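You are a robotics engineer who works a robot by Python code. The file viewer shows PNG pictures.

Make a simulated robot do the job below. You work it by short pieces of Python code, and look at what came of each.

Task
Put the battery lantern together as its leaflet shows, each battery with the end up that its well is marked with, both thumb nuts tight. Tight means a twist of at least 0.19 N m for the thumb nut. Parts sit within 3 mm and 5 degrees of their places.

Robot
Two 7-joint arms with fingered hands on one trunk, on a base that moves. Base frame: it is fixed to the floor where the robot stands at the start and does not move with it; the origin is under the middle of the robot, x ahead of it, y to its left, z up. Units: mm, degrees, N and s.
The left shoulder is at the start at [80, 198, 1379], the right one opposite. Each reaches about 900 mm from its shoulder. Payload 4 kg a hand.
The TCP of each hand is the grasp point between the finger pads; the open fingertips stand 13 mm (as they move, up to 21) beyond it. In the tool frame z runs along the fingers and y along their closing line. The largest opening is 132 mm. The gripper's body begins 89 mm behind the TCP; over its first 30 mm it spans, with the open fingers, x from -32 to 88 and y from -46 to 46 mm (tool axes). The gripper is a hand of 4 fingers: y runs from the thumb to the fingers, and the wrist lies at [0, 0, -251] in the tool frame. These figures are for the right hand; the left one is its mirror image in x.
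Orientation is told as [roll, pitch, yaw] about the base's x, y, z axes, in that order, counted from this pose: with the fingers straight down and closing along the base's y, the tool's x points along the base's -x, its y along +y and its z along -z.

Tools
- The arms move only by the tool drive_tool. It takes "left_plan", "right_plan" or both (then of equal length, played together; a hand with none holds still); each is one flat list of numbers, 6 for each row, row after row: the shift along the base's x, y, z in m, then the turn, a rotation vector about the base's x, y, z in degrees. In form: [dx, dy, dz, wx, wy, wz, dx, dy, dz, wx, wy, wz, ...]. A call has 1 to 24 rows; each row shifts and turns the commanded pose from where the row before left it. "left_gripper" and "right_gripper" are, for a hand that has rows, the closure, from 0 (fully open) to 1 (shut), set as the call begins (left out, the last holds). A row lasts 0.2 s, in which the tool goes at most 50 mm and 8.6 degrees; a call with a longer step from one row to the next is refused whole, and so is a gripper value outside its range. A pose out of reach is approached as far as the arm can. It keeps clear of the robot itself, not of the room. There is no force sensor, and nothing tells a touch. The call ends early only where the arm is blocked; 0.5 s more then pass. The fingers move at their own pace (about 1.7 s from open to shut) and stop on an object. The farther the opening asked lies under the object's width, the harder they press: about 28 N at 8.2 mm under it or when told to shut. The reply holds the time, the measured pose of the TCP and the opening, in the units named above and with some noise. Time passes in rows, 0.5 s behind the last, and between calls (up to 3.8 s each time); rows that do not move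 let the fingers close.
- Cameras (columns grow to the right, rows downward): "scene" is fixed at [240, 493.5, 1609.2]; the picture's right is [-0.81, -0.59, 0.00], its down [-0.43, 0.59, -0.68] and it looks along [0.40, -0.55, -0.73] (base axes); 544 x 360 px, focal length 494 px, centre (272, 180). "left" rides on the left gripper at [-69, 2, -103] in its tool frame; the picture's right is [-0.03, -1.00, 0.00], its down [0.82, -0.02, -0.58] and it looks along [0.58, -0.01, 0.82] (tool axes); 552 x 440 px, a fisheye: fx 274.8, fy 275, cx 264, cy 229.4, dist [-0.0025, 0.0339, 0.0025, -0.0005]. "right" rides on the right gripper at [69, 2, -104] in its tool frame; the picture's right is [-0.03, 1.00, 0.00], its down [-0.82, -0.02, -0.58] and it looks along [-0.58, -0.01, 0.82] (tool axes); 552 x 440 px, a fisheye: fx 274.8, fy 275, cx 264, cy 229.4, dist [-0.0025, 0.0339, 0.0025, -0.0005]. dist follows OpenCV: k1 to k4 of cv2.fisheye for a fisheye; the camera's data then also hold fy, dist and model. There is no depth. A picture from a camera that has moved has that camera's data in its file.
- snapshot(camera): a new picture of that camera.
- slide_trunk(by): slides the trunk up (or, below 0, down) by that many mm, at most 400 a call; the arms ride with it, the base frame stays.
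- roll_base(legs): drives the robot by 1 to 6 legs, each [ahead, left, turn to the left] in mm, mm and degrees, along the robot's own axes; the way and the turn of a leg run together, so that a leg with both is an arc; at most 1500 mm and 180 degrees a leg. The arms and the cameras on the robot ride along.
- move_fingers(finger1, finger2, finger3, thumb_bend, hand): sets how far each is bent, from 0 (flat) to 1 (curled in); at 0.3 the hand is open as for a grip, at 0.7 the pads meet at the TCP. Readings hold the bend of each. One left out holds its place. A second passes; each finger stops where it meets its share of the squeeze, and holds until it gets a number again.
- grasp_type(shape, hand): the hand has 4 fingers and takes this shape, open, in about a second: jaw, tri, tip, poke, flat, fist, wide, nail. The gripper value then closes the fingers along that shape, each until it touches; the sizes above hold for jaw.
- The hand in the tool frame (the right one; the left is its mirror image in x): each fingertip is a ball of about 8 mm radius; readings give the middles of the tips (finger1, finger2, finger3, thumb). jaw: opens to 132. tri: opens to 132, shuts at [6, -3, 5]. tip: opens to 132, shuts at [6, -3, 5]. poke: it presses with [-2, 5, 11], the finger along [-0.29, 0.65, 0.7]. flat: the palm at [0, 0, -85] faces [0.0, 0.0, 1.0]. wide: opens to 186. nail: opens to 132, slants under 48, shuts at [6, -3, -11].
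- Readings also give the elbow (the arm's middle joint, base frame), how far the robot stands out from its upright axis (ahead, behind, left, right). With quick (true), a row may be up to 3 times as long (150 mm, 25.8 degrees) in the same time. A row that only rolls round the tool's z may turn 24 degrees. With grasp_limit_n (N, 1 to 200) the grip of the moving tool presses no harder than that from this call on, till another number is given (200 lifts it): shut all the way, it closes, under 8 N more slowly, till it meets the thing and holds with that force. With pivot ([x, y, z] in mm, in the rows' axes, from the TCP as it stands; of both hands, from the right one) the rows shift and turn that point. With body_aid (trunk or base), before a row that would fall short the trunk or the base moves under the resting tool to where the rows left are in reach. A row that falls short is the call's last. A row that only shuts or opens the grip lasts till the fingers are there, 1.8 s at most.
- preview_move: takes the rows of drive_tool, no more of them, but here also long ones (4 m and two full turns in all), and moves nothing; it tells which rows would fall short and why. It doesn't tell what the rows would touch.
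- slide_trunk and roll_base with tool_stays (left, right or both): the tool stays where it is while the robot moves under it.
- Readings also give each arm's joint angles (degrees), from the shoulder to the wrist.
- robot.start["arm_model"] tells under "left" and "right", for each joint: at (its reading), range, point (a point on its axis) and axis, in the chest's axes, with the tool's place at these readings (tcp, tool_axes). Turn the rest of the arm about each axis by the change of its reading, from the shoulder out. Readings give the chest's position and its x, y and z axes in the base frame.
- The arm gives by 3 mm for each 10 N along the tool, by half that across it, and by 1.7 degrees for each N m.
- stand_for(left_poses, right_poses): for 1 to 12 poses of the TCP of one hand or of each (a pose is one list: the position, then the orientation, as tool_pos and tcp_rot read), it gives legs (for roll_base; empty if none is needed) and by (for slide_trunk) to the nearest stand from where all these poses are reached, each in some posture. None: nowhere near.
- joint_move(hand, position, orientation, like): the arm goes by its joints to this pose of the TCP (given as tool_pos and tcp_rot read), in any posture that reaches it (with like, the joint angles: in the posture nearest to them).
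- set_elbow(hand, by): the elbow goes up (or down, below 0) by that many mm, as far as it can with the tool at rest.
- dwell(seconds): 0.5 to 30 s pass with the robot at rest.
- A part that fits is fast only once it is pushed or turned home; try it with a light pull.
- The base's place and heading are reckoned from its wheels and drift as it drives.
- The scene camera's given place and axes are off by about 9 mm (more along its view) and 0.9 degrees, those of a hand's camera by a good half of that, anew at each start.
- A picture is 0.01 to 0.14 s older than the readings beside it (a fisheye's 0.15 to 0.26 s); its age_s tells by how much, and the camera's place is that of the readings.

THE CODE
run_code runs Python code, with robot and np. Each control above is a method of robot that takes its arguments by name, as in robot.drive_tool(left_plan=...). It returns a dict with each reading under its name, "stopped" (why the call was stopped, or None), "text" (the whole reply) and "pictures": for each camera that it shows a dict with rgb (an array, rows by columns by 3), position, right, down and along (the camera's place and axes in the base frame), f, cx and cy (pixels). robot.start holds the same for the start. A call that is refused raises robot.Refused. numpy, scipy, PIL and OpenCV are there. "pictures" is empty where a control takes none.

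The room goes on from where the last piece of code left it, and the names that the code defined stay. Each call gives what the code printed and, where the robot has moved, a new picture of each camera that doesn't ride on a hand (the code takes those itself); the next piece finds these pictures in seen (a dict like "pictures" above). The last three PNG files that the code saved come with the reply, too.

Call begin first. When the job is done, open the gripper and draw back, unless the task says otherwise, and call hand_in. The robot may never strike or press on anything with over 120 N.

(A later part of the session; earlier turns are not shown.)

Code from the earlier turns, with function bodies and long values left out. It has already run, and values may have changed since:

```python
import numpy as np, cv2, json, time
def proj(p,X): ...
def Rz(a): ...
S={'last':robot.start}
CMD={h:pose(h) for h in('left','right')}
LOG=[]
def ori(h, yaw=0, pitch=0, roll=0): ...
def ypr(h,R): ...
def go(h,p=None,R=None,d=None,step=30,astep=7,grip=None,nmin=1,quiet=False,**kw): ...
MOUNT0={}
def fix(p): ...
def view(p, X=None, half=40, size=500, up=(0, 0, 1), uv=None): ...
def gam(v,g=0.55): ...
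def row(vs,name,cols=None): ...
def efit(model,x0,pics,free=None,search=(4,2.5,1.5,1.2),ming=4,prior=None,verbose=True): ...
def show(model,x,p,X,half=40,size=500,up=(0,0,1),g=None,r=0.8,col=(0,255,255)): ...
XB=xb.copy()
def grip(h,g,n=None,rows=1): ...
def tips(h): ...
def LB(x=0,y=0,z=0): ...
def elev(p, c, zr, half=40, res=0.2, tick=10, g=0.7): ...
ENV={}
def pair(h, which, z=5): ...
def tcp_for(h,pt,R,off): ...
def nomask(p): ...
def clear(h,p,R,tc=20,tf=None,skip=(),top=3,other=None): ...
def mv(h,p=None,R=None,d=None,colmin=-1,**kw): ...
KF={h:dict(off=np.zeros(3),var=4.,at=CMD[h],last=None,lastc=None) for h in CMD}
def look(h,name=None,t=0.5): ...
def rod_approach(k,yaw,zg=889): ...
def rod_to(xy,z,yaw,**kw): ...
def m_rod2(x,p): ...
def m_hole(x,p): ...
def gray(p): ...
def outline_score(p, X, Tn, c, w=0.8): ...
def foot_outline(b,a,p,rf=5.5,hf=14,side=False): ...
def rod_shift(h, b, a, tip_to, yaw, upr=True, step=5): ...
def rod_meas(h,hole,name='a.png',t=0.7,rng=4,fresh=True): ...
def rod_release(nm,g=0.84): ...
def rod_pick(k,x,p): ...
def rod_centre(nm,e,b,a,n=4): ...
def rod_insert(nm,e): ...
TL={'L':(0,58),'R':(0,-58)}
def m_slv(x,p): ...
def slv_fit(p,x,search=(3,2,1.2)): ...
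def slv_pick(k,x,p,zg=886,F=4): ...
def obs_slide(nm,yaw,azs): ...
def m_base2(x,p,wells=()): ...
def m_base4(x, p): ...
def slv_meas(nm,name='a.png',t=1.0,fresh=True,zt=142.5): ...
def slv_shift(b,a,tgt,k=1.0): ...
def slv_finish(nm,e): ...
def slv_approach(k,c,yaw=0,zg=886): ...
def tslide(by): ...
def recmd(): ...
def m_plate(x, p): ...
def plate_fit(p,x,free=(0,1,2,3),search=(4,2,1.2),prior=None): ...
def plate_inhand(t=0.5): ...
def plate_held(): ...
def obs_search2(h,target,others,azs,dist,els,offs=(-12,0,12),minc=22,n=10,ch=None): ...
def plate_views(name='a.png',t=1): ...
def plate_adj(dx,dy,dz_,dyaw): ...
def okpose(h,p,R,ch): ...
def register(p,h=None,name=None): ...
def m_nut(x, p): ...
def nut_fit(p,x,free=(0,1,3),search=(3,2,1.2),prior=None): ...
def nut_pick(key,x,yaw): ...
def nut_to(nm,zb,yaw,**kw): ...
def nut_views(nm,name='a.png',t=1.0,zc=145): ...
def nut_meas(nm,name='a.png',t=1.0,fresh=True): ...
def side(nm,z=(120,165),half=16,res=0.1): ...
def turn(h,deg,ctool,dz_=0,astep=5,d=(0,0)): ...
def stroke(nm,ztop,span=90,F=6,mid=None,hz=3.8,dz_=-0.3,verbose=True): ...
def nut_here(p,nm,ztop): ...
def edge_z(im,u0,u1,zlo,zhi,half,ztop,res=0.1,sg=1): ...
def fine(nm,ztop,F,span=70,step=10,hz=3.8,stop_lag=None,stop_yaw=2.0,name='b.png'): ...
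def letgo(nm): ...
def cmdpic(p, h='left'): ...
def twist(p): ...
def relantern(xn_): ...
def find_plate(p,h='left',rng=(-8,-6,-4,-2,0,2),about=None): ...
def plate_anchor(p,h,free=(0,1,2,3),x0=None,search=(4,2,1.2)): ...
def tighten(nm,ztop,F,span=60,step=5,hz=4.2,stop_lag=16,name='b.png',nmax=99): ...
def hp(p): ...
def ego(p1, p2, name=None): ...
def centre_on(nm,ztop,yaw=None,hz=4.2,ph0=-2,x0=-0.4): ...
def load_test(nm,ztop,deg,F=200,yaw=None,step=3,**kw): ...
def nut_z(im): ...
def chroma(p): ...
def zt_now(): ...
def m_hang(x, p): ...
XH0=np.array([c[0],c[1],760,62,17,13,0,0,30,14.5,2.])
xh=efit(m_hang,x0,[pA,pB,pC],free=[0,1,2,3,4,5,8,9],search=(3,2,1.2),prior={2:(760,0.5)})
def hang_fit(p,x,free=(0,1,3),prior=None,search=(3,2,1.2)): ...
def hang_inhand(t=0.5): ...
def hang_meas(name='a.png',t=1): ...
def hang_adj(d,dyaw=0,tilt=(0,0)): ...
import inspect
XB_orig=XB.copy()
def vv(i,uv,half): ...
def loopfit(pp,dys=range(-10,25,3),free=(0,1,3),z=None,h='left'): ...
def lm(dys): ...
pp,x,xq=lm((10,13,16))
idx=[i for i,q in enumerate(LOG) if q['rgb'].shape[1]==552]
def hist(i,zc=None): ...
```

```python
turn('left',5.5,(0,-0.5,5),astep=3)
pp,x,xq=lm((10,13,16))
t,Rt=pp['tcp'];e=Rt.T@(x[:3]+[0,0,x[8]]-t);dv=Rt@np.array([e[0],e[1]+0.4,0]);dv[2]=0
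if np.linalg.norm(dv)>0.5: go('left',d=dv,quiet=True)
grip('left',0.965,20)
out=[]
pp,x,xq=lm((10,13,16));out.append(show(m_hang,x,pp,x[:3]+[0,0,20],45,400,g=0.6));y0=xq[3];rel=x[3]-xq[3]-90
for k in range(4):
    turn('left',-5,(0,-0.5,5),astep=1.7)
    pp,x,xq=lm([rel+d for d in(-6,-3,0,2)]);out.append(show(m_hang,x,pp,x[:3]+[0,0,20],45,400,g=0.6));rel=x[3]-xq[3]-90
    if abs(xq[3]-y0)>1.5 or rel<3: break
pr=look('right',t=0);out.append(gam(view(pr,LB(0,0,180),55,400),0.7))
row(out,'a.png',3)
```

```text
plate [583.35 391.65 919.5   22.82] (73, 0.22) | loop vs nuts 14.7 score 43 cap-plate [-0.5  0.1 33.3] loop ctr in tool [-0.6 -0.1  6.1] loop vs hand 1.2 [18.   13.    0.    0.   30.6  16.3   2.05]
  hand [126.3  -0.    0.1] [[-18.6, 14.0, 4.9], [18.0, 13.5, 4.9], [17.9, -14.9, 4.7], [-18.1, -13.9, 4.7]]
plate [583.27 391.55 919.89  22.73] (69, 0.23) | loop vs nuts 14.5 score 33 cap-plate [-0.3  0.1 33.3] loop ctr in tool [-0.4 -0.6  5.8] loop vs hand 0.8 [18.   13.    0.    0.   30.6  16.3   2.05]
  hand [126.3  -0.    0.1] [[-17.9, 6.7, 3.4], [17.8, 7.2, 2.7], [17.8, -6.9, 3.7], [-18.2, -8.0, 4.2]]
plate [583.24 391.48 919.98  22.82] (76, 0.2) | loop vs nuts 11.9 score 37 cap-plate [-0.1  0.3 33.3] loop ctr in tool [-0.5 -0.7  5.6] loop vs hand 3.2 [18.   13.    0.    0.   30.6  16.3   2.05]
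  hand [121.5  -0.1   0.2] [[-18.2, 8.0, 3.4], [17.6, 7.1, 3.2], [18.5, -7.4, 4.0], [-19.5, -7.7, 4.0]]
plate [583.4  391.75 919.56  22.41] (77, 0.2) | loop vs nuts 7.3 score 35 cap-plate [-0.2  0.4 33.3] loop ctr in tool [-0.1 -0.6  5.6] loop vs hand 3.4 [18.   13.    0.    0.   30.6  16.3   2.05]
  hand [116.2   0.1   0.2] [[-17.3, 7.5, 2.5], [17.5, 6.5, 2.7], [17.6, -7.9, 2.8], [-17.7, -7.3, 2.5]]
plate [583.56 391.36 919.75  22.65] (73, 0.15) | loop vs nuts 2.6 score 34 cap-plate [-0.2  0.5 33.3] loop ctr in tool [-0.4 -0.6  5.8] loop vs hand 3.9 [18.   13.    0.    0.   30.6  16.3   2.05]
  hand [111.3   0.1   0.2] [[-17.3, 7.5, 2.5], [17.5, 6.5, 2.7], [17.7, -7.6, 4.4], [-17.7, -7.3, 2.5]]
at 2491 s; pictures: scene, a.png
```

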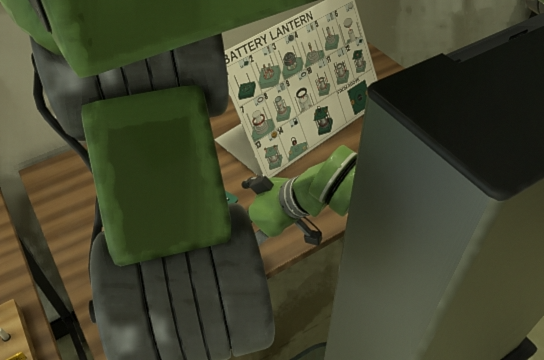

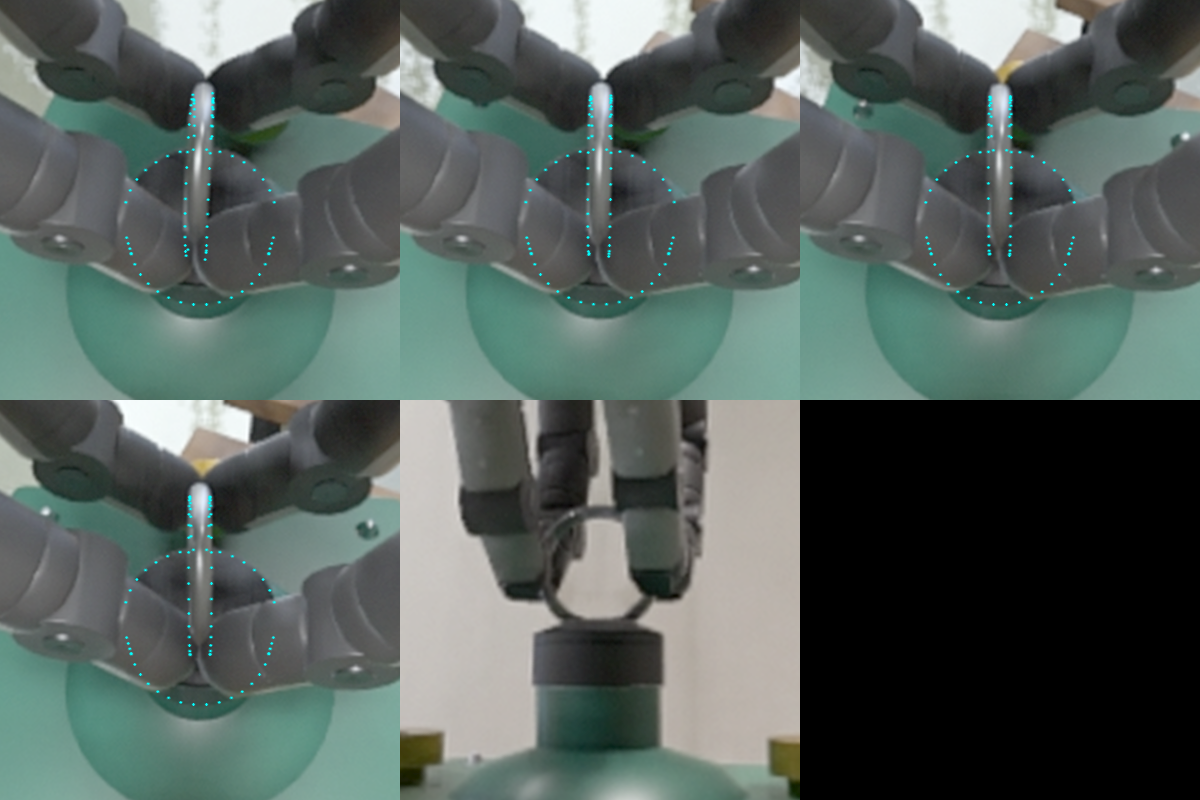

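```python
turn('left',-3,(0,-0.5,5),astep=1.5)
pp,x,xq=lm((-3,0,3))
grip('left',0.6);out=[]
pp,x,xq=lm((-6,-3,0,3,6));out.append(show(m_hang,x,pp,x[:3]+[0,0,20],60,500,g=0.6))
go('left',d=[0,0,45],R=[112.6,0],step=8)
pp,x,xq=lm((-6,-3,0,3,6));out.append(show(m_hang,x,pp,x[:3]+[0,0,0],85,500,g=0.6))
pr=look('right',t=0);out.append(gam(view(pr,LB(0,0,175),45,500),0.7))
row(out,'a.png')
```

```text
plate [583.81 391.24 919.75  22.65] (77, 0.18) | loop vs nuts -1.4 score 30 cap-plate [-0.4  0.7 33.3] loop ctr in tool [-0.3 -0.6  5.7] loop vs hand 3.0 [18.   13.    0.    0.   30.6  16.3   2.05]
  hand [108.2   0.1   0.1] [[-17.3, 7.5, 2.5], [17.5, 6.5, 2.7], [17.7, -7.6, 4.4], [-17.7, -7.3, 2.5]]
plate [583.53 391.82 919.89  22.6 ] (83, 0.19) | loop vs nuts -1.6 score 42 cap-plate [-0.2  0.2 33.3] loop ctr in tool [-0.5 -0.9  5.5] loop vs hand 2.9 [18.   13.    0.    0.   30.6  16.3   2.05]
  hand [108.1   0.1   0.1] [[-17.8, 34.3, 5.1], [17.8, 34.3, 4.4], [18.5, -33.8, 5.3], [-17.9, -33.7, 4.5]]
left pos [ 583.36  392.18 1033.6 ] ypr [111.94  -0.     0.  ] err [ 2.25 -0.56 -1.4 ] open 52.6 q [-16, -58, 87, 82, 58, -146, 97] t 2495.9
plate [583.57 390.77 919.8   22.63] (116, 0.2) | loop vs nuts 2.0 score 49 cap-plate [-0.1  0.4 33.3] loop ctr in tool [-0.8 -1.2 50.3] loop vs hand 2.6 [18.   13.    0.    0.   30.6  16.3   2.05]
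  hand [111.9  -0.    0. ] [[-17.8, 34.3, 5.1], [17.8, 34.3, 4.4], [18.5, -33.8, 5.3], [-17.9, -33.7, 4.5]]
at 2496 s; pictures: scene, a.png
```

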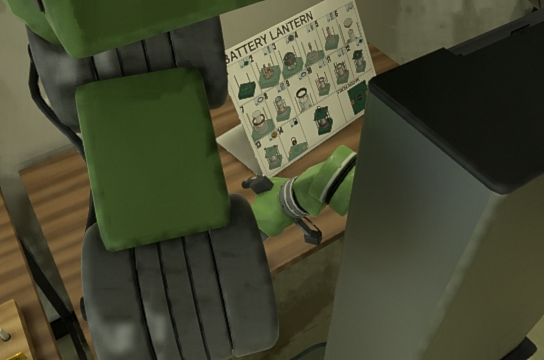

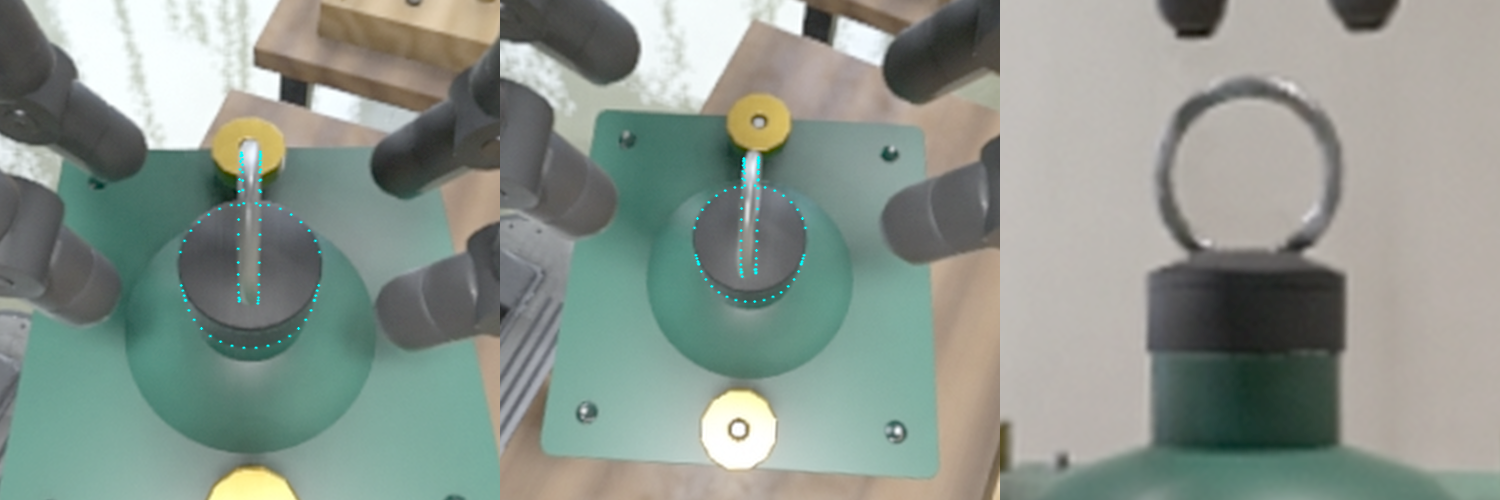

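```python
ENV['L_cap']=('c',LB()[:2],*ENV['L_knob'][2:]) if False else ENV.get('L_cap',None)
if ENV['L_cap'] is None: del ENV['L_cap']
print(ENV['L_knob'],ENV['L_knob2'])
R=ori('left',65,0);tp=LB(0,0,0)-R@MOUNT0['left'][0];tp[2]=1035
print(tp)
mv('left',tp,R,step=15,astep=6)
pp=look('left',t=0.8);x,xq=loopfit(pp,(-6,-3,0,3,6));print(pp['position']-LB())
def topv(p,xq,z,half,res):
    U,V=np.meshgrid(np.arange(-half,half,res),np.arange(-half,half,res));A=Rz(xq[3]+90)
    X=np.r_[xq[:2],z]+U[...,None]*A[:,0]-V[...,None]*A[:,1];m=proj(p,X).astype(np.float32)
    im=cv2.remap(p['rgb'],m[...,0],m[...,1],cv2.INTER_LANCZOS4);im=(255*(im/255.)**0.7).astype(np.uint8);n=im.shape[0]
    for u in range(0,n,12): cv2.circle(im,(u,n//2),1,(255,0,255),-1)
    return im
row([topv(pp,xq,xq[2]+21.5,80,0.25),topv(pp,xq,xq[2]+33.3+38,24,0.075)],'a.png')
```

```text
('c', array([583.18, 391.01]), 17, 920, 953) ('c', array([583.18, 391.01]), 13.2, 920, 963.5)
[ 610.88  453.75 1035.  ]
left pos [ 612.27  454.39 1032.8 ] ypr [64.34 -0.3  -0.1 ] err [ 1.39  0.64 -2.2 ] open 52.7 q [-2, -48, 81, 82, 64, -152, 41] t 2498.4
plate [582.93 391.46 918.77  22.69] (94, 0.11) | loop vs nuts -1.6 score 52 cap-plate [-0.  -0.2 33.3] loop ctr in tool [-69.2   0.1  51.3] loop vs hand 46.6 [18.   13.    0.    0.   30.6  16.3   2.05]
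[  7.26   8.13 333.16]
at 2499 s; pictures: scene, a.png
```

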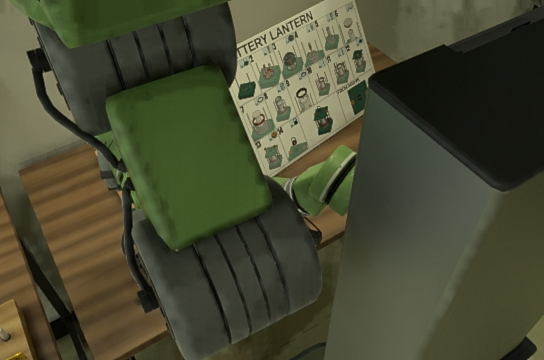

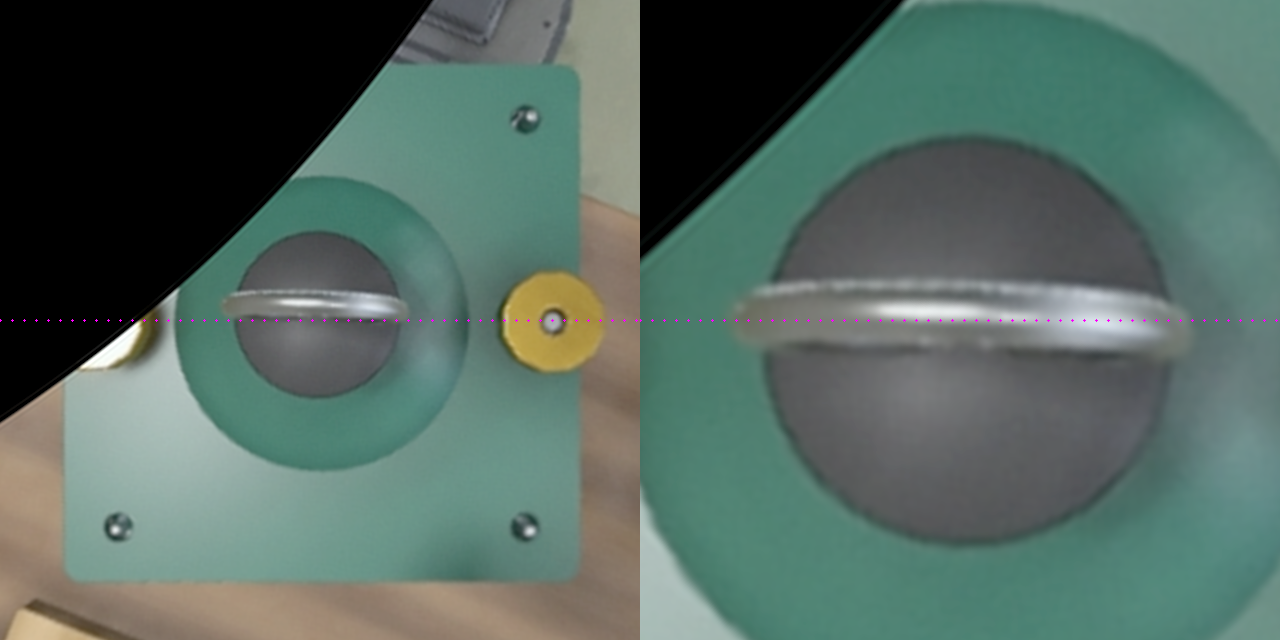

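```python
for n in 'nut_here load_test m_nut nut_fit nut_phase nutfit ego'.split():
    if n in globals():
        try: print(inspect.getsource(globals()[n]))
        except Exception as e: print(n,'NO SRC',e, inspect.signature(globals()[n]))
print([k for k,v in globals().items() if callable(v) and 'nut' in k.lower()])
print(S['nyaw'],S['nuts'],S['turned'],S['lt'],S['log'] if len(str(S['log']))<2500 else len(S['log']))
for i in range(940,990):
    q=LOG[i];print(i,q['cam'],np.round(q['tcp'][0]),round(ypr(q['cam'],q['tcp'][1])[0]),end=' | ')
```

```text
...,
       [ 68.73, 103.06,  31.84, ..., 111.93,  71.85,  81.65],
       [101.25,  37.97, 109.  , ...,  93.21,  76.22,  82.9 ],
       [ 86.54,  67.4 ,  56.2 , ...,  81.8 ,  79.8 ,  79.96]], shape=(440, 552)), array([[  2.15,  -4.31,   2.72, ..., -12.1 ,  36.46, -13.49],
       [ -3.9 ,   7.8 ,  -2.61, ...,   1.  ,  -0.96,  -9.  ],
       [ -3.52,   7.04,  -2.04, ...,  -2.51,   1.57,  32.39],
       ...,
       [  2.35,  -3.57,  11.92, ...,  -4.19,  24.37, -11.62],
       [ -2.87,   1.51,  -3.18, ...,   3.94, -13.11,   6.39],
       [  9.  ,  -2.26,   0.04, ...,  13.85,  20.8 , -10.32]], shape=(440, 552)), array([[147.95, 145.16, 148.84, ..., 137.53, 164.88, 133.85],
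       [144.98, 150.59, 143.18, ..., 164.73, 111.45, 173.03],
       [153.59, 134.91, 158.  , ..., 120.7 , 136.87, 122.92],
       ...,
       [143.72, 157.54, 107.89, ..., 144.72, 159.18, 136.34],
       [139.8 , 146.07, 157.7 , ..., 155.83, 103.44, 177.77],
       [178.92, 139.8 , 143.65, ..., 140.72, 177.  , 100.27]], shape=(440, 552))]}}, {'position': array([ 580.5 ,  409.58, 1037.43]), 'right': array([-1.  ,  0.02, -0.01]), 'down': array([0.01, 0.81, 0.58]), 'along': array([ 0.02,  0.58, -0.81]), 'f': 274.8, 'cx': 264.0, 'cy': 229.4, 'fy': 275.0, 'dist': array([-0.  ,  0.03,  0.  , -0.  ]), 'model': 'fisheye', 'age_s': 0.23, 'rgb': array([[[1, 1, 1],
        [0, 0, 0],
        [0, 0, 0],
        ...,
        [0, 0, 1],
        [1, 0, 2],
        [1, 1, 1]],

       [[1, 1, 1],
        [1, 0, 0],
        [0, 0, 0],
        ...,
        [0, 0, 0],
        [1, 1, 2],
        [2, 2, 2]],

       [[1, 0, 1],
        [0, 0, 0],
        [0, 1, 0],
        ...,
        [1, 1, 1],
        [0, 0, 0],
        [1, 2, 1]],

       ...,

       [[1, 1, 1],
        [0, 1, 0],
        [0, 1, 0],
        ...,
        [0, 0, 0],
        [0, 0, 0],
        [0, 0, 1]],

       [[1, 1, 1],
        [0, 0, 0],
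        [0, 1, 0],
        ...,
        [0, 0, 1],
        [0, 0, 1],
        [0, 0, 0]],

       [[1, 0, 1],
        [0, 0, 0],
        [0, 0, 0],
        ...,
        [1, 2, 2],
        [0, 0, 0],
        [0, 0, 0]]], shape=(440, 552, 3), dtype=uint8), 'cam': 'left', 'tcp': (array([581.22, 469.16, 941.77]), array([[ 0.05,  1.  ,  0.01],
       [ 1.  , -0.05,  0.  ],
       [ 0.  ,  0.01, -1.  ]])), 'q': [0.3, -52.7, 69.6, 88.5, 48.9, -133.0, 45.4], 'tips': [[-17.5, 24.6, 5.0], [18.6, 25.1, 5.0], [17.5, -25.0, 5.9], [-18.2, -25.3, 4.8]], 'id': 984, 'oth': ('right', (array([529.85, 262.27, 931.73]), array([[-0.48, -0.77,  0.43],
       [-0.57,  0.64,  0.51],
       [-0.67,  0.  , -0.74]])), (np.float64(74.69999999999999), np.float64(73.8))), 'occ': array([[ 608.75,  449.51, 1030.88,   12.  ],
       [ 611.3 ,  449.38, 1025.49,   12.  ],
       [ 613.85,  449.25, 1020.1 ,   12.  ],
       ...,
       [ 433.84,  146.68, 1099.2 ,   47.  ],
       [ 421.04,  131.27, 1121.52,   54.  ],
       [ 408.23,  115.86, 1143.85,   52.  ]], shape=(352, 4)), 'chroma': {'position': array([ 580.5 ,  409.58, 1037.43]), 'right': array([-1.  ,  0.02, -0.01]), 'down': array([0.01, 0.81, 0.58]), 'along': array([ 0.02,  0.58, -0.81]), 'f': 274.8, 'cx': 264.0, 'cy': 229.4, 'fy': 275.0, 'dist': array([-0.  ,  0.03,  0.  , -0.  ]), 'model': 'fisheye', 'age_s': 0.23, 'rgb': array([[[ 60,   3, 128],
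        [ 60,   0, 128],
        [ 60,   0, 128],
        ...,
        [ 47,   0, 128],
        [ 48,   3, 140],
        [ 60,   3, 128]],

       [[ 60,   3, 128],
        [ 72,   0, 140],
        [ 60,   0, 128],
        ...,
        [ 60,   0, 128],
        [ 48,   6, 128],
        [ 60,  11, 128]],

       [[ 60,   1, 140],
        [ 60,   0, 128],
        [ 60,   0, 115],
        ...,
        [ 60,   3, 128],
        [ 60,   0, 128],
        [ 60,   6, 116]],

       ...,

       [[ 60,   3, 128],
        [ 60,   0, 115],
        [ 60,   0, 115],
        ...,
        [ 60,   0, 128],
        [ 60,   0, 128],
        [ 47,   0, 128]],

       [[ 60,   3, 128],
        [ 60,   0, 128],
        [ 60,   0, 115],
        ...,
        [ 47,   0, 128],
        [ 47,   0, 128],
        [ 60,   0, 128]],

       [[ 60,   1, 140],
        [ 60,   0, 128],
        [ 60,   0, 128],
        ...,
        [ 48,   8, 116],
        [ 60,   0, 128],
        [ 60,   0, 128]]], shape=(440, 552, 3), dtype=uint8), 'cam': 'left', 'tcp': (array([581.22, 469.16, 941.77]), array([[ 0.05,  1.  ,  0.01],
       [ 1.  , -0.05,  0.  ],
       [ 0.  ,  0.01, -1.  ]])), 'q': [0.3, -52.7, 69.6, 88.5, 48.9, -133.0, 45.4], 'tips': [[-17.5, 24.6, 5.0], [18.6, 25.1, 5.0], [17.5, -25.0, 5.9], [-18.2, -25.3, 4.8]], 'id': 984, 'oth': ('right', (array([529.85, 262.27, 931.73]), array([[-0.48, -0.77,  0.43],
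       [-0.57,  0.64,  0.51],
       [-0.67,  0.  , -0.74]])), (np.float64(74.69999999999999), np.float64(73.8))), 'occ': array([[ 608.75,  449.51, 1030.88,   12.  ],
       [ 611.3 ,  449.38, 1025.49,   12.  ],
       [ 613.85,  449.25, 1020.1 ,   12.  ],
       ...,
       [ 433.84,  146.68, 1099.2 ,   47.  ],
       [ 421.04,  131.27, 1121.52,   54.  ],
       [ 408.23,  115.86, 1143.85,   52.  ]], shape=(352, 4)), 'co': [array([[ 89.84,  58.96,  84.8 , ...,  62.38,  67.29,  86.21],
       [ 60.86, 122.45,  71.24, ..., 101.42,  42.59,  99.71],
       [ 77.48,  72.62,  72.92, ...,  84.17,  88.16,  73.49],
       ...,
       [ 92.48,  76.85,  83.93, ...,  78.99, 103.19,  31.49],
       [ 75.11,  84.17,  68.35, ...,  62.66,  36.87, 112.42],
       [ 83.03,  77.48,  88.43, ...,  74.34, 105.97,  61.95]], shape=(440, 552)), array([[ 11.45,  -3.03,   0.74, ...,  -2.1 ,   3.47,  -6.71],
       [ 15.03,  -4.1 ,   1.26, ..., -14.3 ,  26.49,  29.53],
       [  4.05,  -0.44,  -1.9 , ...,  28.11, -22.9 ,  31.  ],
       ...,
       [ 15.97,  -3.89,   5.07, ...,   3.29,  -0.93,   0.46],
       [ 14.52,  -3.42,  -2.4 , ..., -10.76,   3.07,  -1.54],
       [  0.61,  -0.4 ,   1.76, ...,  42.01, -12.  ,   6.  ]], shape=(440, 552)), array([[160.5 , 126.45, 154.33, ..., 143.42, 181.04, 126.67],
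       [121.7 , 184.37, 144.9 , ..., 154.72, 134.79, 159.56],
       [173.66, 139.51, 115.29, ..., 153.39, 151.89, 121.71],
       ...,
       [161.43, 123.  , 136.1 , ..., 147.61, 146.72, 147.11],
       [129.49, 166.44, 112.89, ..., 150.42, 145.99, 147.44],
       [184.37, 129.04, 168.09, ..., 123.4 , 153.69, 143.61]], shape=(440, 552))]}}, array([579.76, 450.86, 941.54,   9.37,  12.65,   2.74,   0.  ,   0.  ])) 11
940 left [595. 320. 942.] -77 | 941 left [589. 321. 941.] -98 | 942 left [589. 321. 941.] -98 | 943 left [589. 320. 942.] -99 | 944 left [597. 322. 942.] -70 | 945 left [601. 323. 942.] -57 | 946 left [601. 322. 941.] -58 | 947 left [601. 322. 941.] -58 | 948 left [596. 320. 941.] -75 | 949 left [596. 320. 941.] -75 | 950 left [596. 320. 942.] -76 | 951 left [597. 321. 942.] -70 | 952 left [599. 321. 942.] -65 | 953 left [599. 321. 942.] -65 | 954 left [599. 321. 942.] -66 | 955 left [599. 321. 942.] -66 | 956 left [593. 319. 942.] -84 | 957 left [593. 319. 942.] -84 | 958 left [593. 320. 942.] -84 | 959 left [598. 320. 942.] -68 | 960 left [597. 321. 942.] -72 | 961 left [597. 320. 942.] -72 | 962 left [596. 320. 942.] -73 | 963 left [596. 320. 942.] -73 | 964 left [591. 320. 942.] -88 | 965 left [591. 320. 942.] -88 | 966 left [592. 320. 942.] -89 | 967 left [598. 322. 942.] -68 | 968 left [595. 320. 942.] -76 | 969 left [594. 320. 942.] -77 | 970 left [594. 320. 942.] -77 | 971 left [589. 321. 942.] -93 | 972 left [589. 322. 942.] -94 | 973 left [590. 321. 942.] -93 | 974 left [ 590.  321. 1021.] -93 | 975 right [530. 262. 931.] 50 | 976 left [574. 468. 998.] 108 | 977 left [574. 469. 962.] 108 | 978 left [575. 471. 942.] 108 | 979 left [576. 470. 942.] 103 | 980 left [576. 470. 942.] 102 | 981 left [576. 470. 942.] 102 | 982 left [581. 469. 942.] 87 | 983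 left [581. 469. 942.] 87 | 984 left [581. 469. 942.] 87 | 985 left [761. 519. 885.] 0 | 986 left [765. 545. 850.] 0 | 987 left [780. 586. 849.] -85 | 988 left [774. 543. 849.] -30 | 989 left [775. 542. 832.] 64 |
at 2499 s; pictures: none, as the robot has not moved
```

```python
def nutphase(q,nm,old):
    keep=XB.copy();keepE=dict(ENV)
    if old: XB[:]=XB_orig
    try:
        xq=plate_anchor(q,'left');best=None
        for ph in range(0,30,5):
            x=np.r_[xq[:3]+Rz(xq[3])@[*TL[nm],21.7],xq[3]+ph,12.65,2.74,0,0]
            x=nut_fit(q,x,free=(0,1,3,4),search=(2.5,1.5,1.2));o=S['fit']['obs'][0];sc=(o[2]*(abs(S['fit']['e'][0])<0.25)).sum()
            if best is None or sc>best[0]: best=(sc,x)
        x=best[1];print(q['id'],nm,'plate',round(xq[3],2),S['pq'],'phase',round((x[3]-xq[3])%30,1),'r',round(x[4],2),'score',round(best[0]))
    finally: XB[:]=keep
    return show(m_nut,x,q,x[:3],20,300,g=0.8)
def L(i):
    q=fix(dict(LOG[i]));q['oth']=pp['oth'];return q
vs=[nutphase(L(i),'R',True) for i in(973,974)]+[nutphase(L(i),'R',False) for i in(1011,1012,1013,1017)]
vs+=[nutphase(L(i),'L',True) for i in(976,977,984)]+[nutphase(L(i),'L',False) for i in(1013,1017,len(LOG)-1)]
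row(vs,'a.png',6)
```

```text
973 R plate 6.25 (48, 0.14) phase 2.8 r 12.11 score 27
974 R plate 6.24 (71, 0.14) phase 29.9 r 12.28 score 26
1011 R plate 22.63 (97, 0.19) phase 2.7 r 11.85 score 47
1012 R plate 22.61 (102, 0.21) phase 2.6 r 11.92 score 48
1013 R plate 22.6 (103, 0.13) phase 2.8 r 11.94 score 44
1017 R plate 22.54 (103, 0.19) phase 2.6 r 11.91 score 42
976 L plate 6.17 (71, 0.12) phase 5.8 r 12.1 score 30
977 L plate 6.11 (54, 0.1) phase 3.8 r 12.31 score 31
984 L plate 6.11 (49, 0.1) phase 3.8 r 11.92 score 25
1013 L plate 22.6 (103, 0.13) phase 1.2 r 12.35 score 37
1017 L plate 22.54 (103, 0.19) phase 4.0 r 12.73 score 36
1037 L plate 22.69 (94, 0.11) phase 3.3 r 12.27 score 32
at 2499 s; pictures: a.png
```

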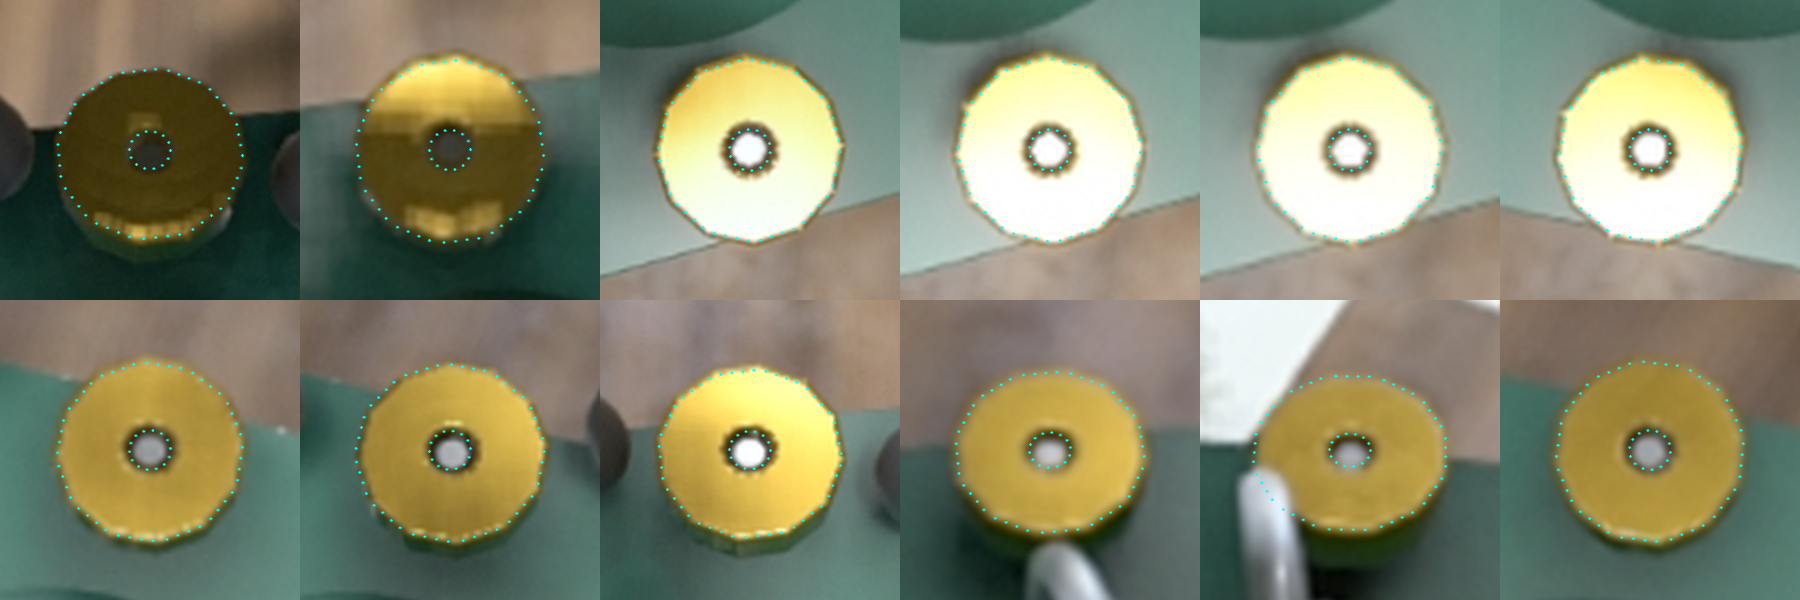

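```python
def capel(pr): return elev(pr,LB(),(XB[2]+135,XB[2]+180),half=26,res=0.1,tick=5,g=0.55)
KF['left']['var']=4;look('left');recmd()
R=ori('left',111.5,0);off=pair('left','cam')+[0,-0.5,0]
tp=tcp_for('left',LB(),R,off);tp[2]=1035
mv('left',tp,R,step=15,astep=6)
grip('left',0.89,20)
pp=look('left',t=0.6);x,xq=loopfit(pp,(-3,0))
t,Rt=pp['tcp'];e=Rt.T@(x[:3]-t)-off;dv=Rt@np.array([e[0],e[1],0]);dv[2]=0
go('left',d=dv+[0,0,1020-t[2]],step=8)
pp=look('left',t=0.6);x,xq=loopfit(pp,(-3,0));pr=look('right',t=0);E0=capel(pr)
print(tips('left').round(1).tolist())
row([show(m_hang,x,pp,x[:3]+[0,0,20],55,520,g=0.6),gam(view(pr,LB(0,0,190),55,520),0.7)],'a.png')
```

```text
left pos [ 577.5   405.67 1035.9 ] ypr [110.94  -0.     0.2 ] err [ 0.45 -2.27  0.9 ] open 52.7 q [-14, -60, 88, 84, 60, -148, 95] t 2501.6
plate [583.05 390.6  919.21  22.74] (85, 0.14) | loop vs nuts -1.5 score 51 cap-plate [-0.4  0.3 33.3] loop ctr in tool [-15.6  -0.4  52.5] loop vs hand 0.4 [18.   13.    0.    0.   30.6  16.3   2.05]
left pos [ 575.6  408.9 1020.1] ypr [110.84  -0.1    0.3 ] err [-0.77 -1.43  0.63] open 15.1 q [-13, -58, 83, 86, 57, -144, 91] t 2504.7
plate [583.36 391.73 919.26  22.69] (85, 0.15) | loop vs nuts -1.0 score 55 cap-plate [-0.3  0.3 33.3] loop ctr in tool [-17.6   0.1  37.1] loop vs hand 0.9 [18.   13.    0.    0.   30.6  16.3   2.05]
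[[-18.1, 14.9, 5.1], [17.9, 15.3, 4.5], [18.1, -15.4, 5.0], [-17.6, -15.3, 4.5]]
at 2505 s; pictures: scene, a.png
```

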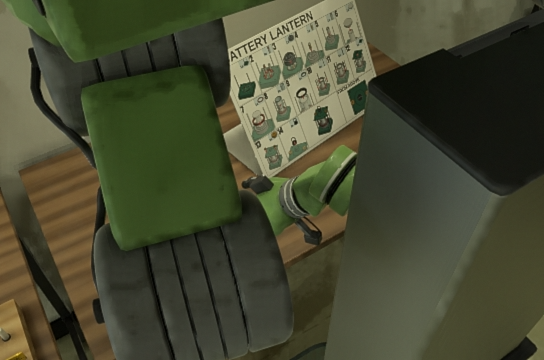

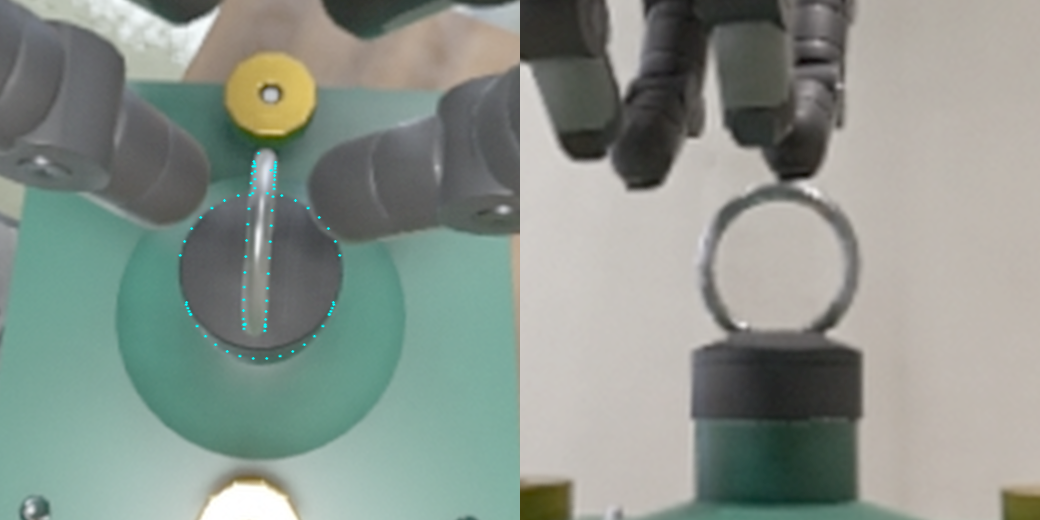

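```python
grip('left',0.92,20)
go('left',d=[0,0,-30],step=6)
pp=look('left',t=0.5);x,xq=loopfit(pp,(-3,0));print(tips('left').round(1).tolist())
t,Rt=pp['tcp'];zc=xq[2]+33.3+16.5+13;print('expected touch at TCP z',zc,'now',t[2])
vs=[];Es=[E0]
go('left',d=[0,0,zc+1-t[2]],step=3)
for dz in(0,-3,-3):
    if dz: go('left',d=[0,0,dz],step=1.5)
    pr=look('right',t=0.3);vs.append(gam(view(pr,LB(0,0,175),40,400),0.6));print(tips('left').round(1).tolist())
Es.append(capel(pr))
go('left',d=[0,0,12],step=4)
pp=look('left',t=0.5);x,xq=loopfit(pp,(-3,0,3));pr=look('right',t=0);Es.append(capel(pr));vs.append(gam(view(pr,LB(0,0,175),40,400),0.6))
row(vs,'a.png');row(Es,'b.png')
```

```text
left pos [573.94 409.33 990.5 ] ypr [110.84  -0.1    0.3 ] err [-2.44 -1.    1.03] open 9.6 q [-13, -55, 76, 87, 53, -138, 86] t 2507.5
plate [583.4  390.87 919.83  22.67] (80, 0.15) | loop vs nuts -0.9 score 42 cap-plate [-0.3  0.2 33.3] loop ctr in tool [-19.5   0.1   6.3] loop vs hand 0.9 [18.   13.    0.    0.   30.6  16.3   2.05]
[[-18.1, 13.2, 5.0], [18.9, 12.6, 4.9], [18.2, -13.1, 4.7], [-18.1, -12.8, 5.4]]
expected touch at TCP z 982.6340528097841 now 989.9932573276685
left pos [574.58 408.51 984.3 ] ypr [110.84  -0.1    0.2 ] err [-1.79 -1.83  1.19] open 9.7 q [-13, -54, 75, 87, 52, -137, 86] t 2509.0
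Traceback (most recent call last):
  File "code325", line 9, in <module>
    pr=look('right',t=0.3);vs.append(gam(view(pr,LB(0,0,175),40,400),0.6));print(tips('left').round(1).tolist())
  File "code75", line 17, in look
    if t: still(h,t)
          ~~~~~^^^^^
  File "code13", line 2, in still
    def still(h,t=0.5): upd(robot.dwell(seconds=t))
                            ~~~~~~~~~~~^^^^^^^^^^^
Refused: 0.3 is not a number from 0.5 to 30
at 2509 s; pictures: scene
```

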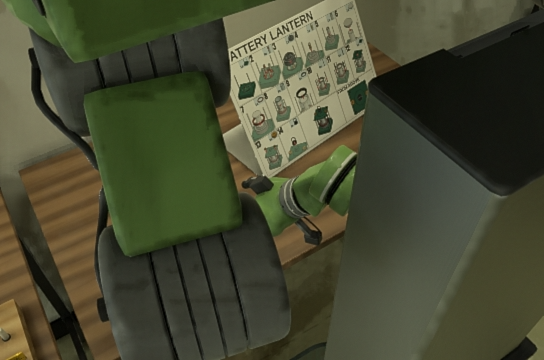

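```python
go('left',d=CMD['left'][1]@[-1,0,0],quiet=True)
for dz in(0,-3,-3):
    if dz: go('left',d=[0,0,dz],step=1.5)
    pr=look('right',t=0.5);vs.append(gam(view(pr,LB(0,0,175),40,400),0.6));print(tips('left').round(1).tolist())
Es.append(capel(pr))
go('left',d=[0,0,12],step=4)
pp=look('left',t=0.5);x,xq=loopfit(pp,(-3,0,3));pr=look('right',t=0);Es.append(capel(pr));vs.append(gam(view(pr,LB(0,0,175),40,400),0.6))
row(vs,'a.png');row(Es,'b.png')
```

```text
[[-18.1, 13.2, 5.0], [18.9, 12.6, 4.9], [18.2, -13.1, 4.7], [-18.1, -12.8, 5.4]]
left pos [576.35 409.19 984.  ] ypr [110.94  -0.3    0.  ] err [-0.39 -0.21  3.89] open 9.6 q [-13, -54, 74, 87, 51, -136, 85] t 2510.7
[[-18.1, 13.2, 5.0], [18.9, 12.6, 4.9], [18.2, -13.1, 4.7], [-18.1, -12.8, 5.4]]
left pos [576.28 409.38 982.2 ] ypr [111.14  -0.4   -0.3 ] err [-0.46 -0.02  5.09] open 10.1 q [-13, -54, 74, 87, 51, -135, 85] t 2512.1
[[-18.2, 11.6, 4.7], [18.9, 12.6, 4.9], [18.2, -13.1, 4.7], [-17.6, -13.3, 5.6]]
left pos [575.86 410.18 990.5 ] ypr [110.94  -0.1    0.1 ] err [-0.88  0.78  1.39] open 9.6 q [-13, -55, 76, 86, 52, -137, 86] t 2513.7
plate [582.59 391.94 920.21  22.55] (80, 0.17) | loop vs nuts -1.0 score 35 cap-plate [-0.1  0.2 33.3] loop ctr in tool [-18.1  -0.4   6.6] loop vs hand 0.6 [18.   13.    0.    0.   30.6  16.3   2.05]
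at 2514 s; pictures: scene, a.png, b.png
```

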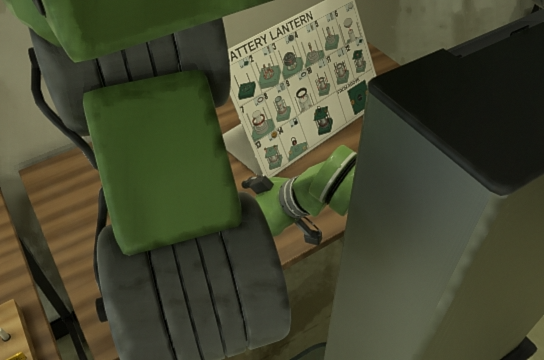

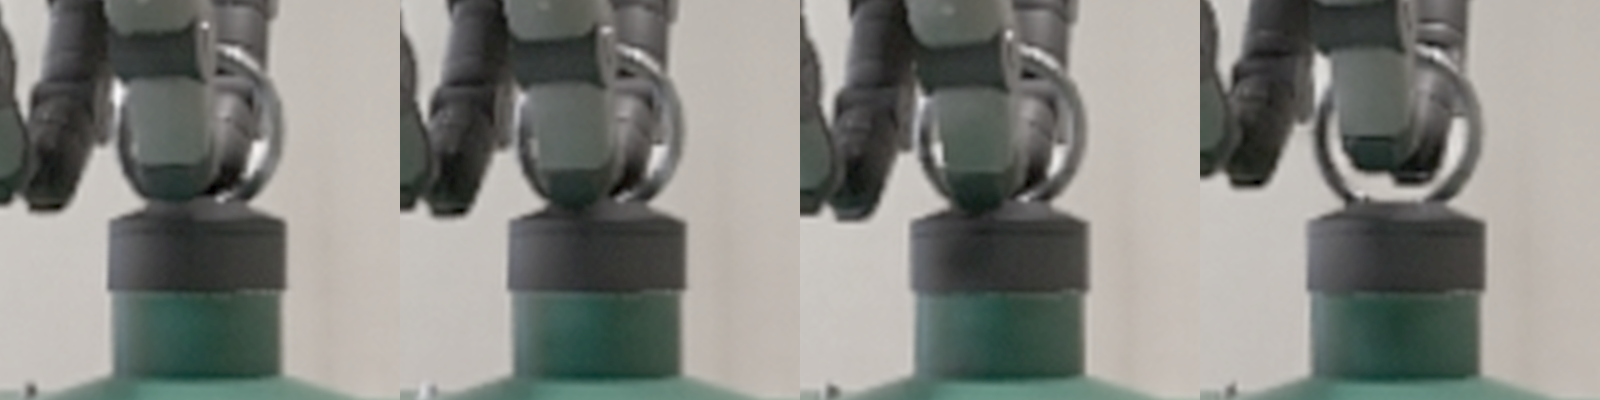

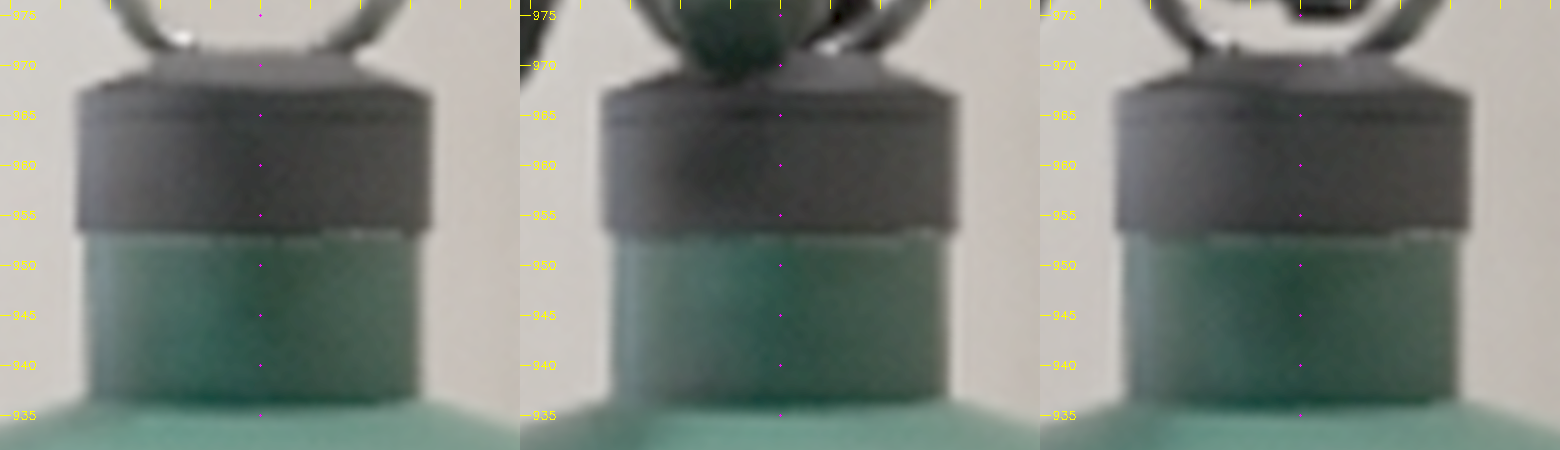

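```python
go('left',d=[0,0,60],step=8)
grip('left',0,200)
ENV['L_cap']=('c',LB()[:2],19,952,1003)
pl=look('left',t=0.6);x,xq=loopfit(pl,(-3,0,3))
pr=look('right',t=0)
print(clear('right',*CMD['right']) if False else '', CMD['right'][0],ypr('right',CMD['right'][1]))
row([gam(view(pr,LB(0,0,85),150,800),0.7),gam(view(pl,LB(0,0,120),130,800),0.8)],'a.png')
```

```text
left pos [ 576.15  407.51 1048.4 ] ypr [110.94  -0.     0.1 ] err [-0.59 -1.9  -0.71] open 10.1 q [-13, -62, 90, 85, 63, -151, 97] t 2516.0
plate [582.92 391.9  919.83  22.69] (123, 0.2) | loop vs nuts 1.5 score 56 cap-plate [-0.1  0.4 33.3] loop ctr in tool [-17.6   0.3  66.8] loop vs hand 3.2 [18.   13.    0.    0.   30.6  16.3   2.05]
 [498.86 331.92 931.18] [34. 44.  0.]
at 2518 s; pictures: scene, a.png
```

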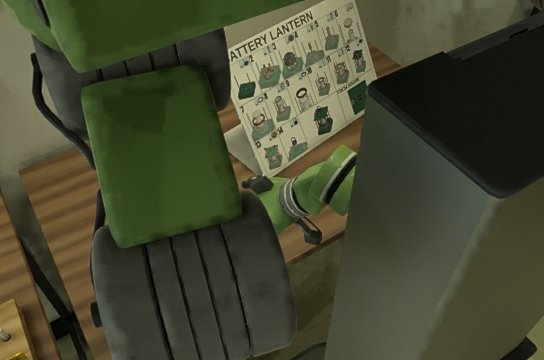

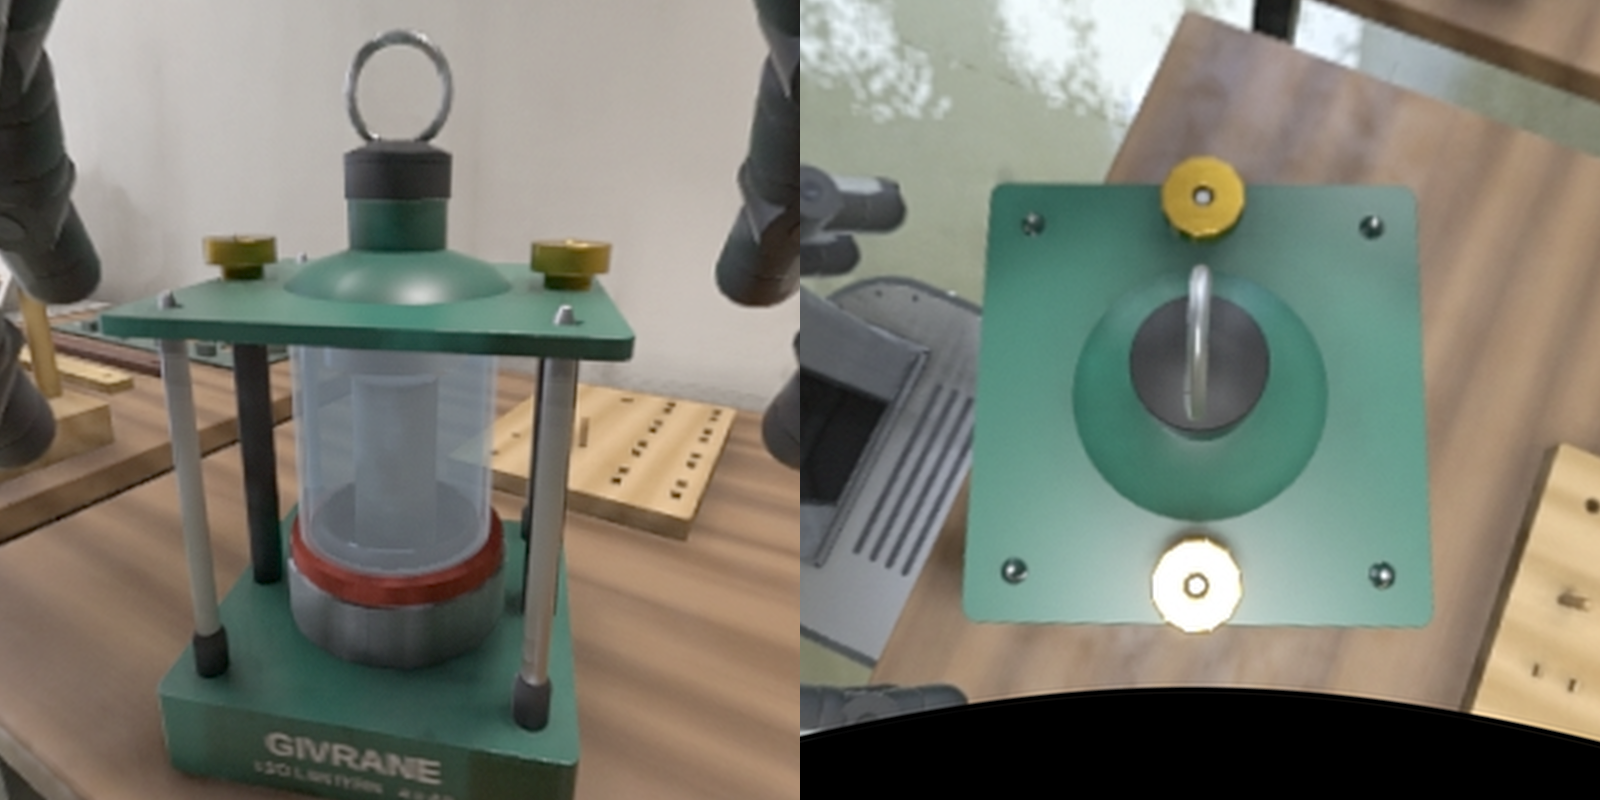

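```python
mv('left',d=np.array([15,-10,70.]),R=[85,0],step=20)
try:
    mv('right',d=np.array([-22,-15,-30.]),step=10)
    mv('right',d=np.array([0,0,-35.]),step=10)
except Exception as e: print('ERR',e)
pr=look('right',t=0.7);print(pr['position'])
row([gam(view(pr,LB(0,0,85),140,800),0.7),gam(view(pr,LB(0,0,105),75,800),0.7)],'a.png')
```

```text
Traceback (most recent call last):
  File "code328", line 1, in <module>
    mv('left',d=np.array([15,-10,70.]),R=[85,0],step=20)
    ~~^^^^^^^^^^^^^^^^^^^^^^^^^^^^^^^^^^^^^^^^^^^^^^^^^^
  File "code72", line 13, in mv
    return _mv2(h,p1,Rb,**kw)
  File "code59", line 15, in mv
    r=_mv(h,p1,Rb,**kw)
  File "code37", line 12, in mv
    if not t.startswith('every row'): raise RuntimeError('preview: '+t.split('\n')[0])
                                      ^^^^^^^^^^^^^^^^^^^^^^^^^^^^^^^^^^^^^^^^^^^^^^^^
RuntimeError: preview: left hand would fall short: row 2, 3, 4 (row 2: joint 3, 6 at its end (1 is at the shoulder); short by 7.0 mm and 2.0 degrees; no clear posture reaches the last pose from here; it does with the base -141.0 mm ahead and 141.0 to the left; it does with the tool turned by [5.0, -14.0, 0.0] degrees about the base axes; with body_aid the robot looks for a place from which the rows are in reach)
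at 2518 s; pictures: scene
```

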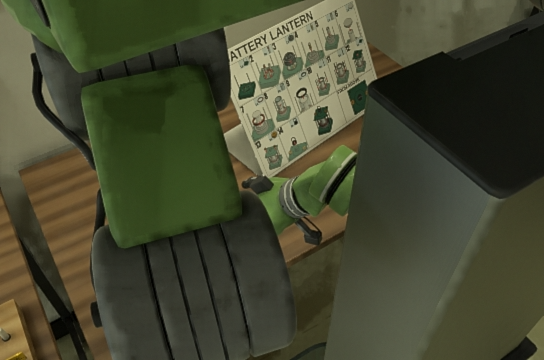

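```python
p0=CMD['left'][0]
for tgt,Rr in(([600,410,1075],[60,15]),([615,400,1130],[10,40])):
    try: mv('left',np.array(tgt,float),Rr,step=20,astep=6)
    except Exception as e: print('ERR',str(e)[:300]);break
try:
    mv('right',d=np.array([-22,-15,-30.]),step=10)
    mv('right',d=np.array([0,0,-35.]),step=10)
except Exception as e: print('ERR',str(e)[:300])
pr=look('right',t=0.7);print(pr['position'])
row([gam(view(pr,LB(0,0,85),140,800),0.7),gam(view(pr,LB(0,0,105),75,800),0.7)],'a.png')
```

```text
left pos [ 597.36  410.03 1075.1 ] ypr [59.44 14.9   0.5 ] err [-2.64  0.03  0.1 ] open 131.7 q [-25, -54, 88, 86, 58, -165, 62] t 2520.7
left pos [ 613.52  399.01 1130.8 ] ypr [ 9.34 39.9   0.9 ] err [-1.48 -0.99  0.8 ] open 131.7 q [-37, -46, 49, 132, 18, -130, -10] t 2523.3
right pos [477.11 317.01 900.8 ] ypr [33.84 44.2   0.2 ] err [ 0.26  0.09 -0.38] open 131.8 q [-88, -57, 41, 99, -20, -71, -2] t 2524.7
right pos [477.11 316.47 865.4 ] ypr [33.94 44.1   0.1 ] err [ 0.25 -0.45 -0.78] open 131.8 q [-87, -53, 38, 94, -24, -66, 0] t 2526.1
[379.64 251.75 892.66]
at 2527 s; pictures: scene, a.png
```

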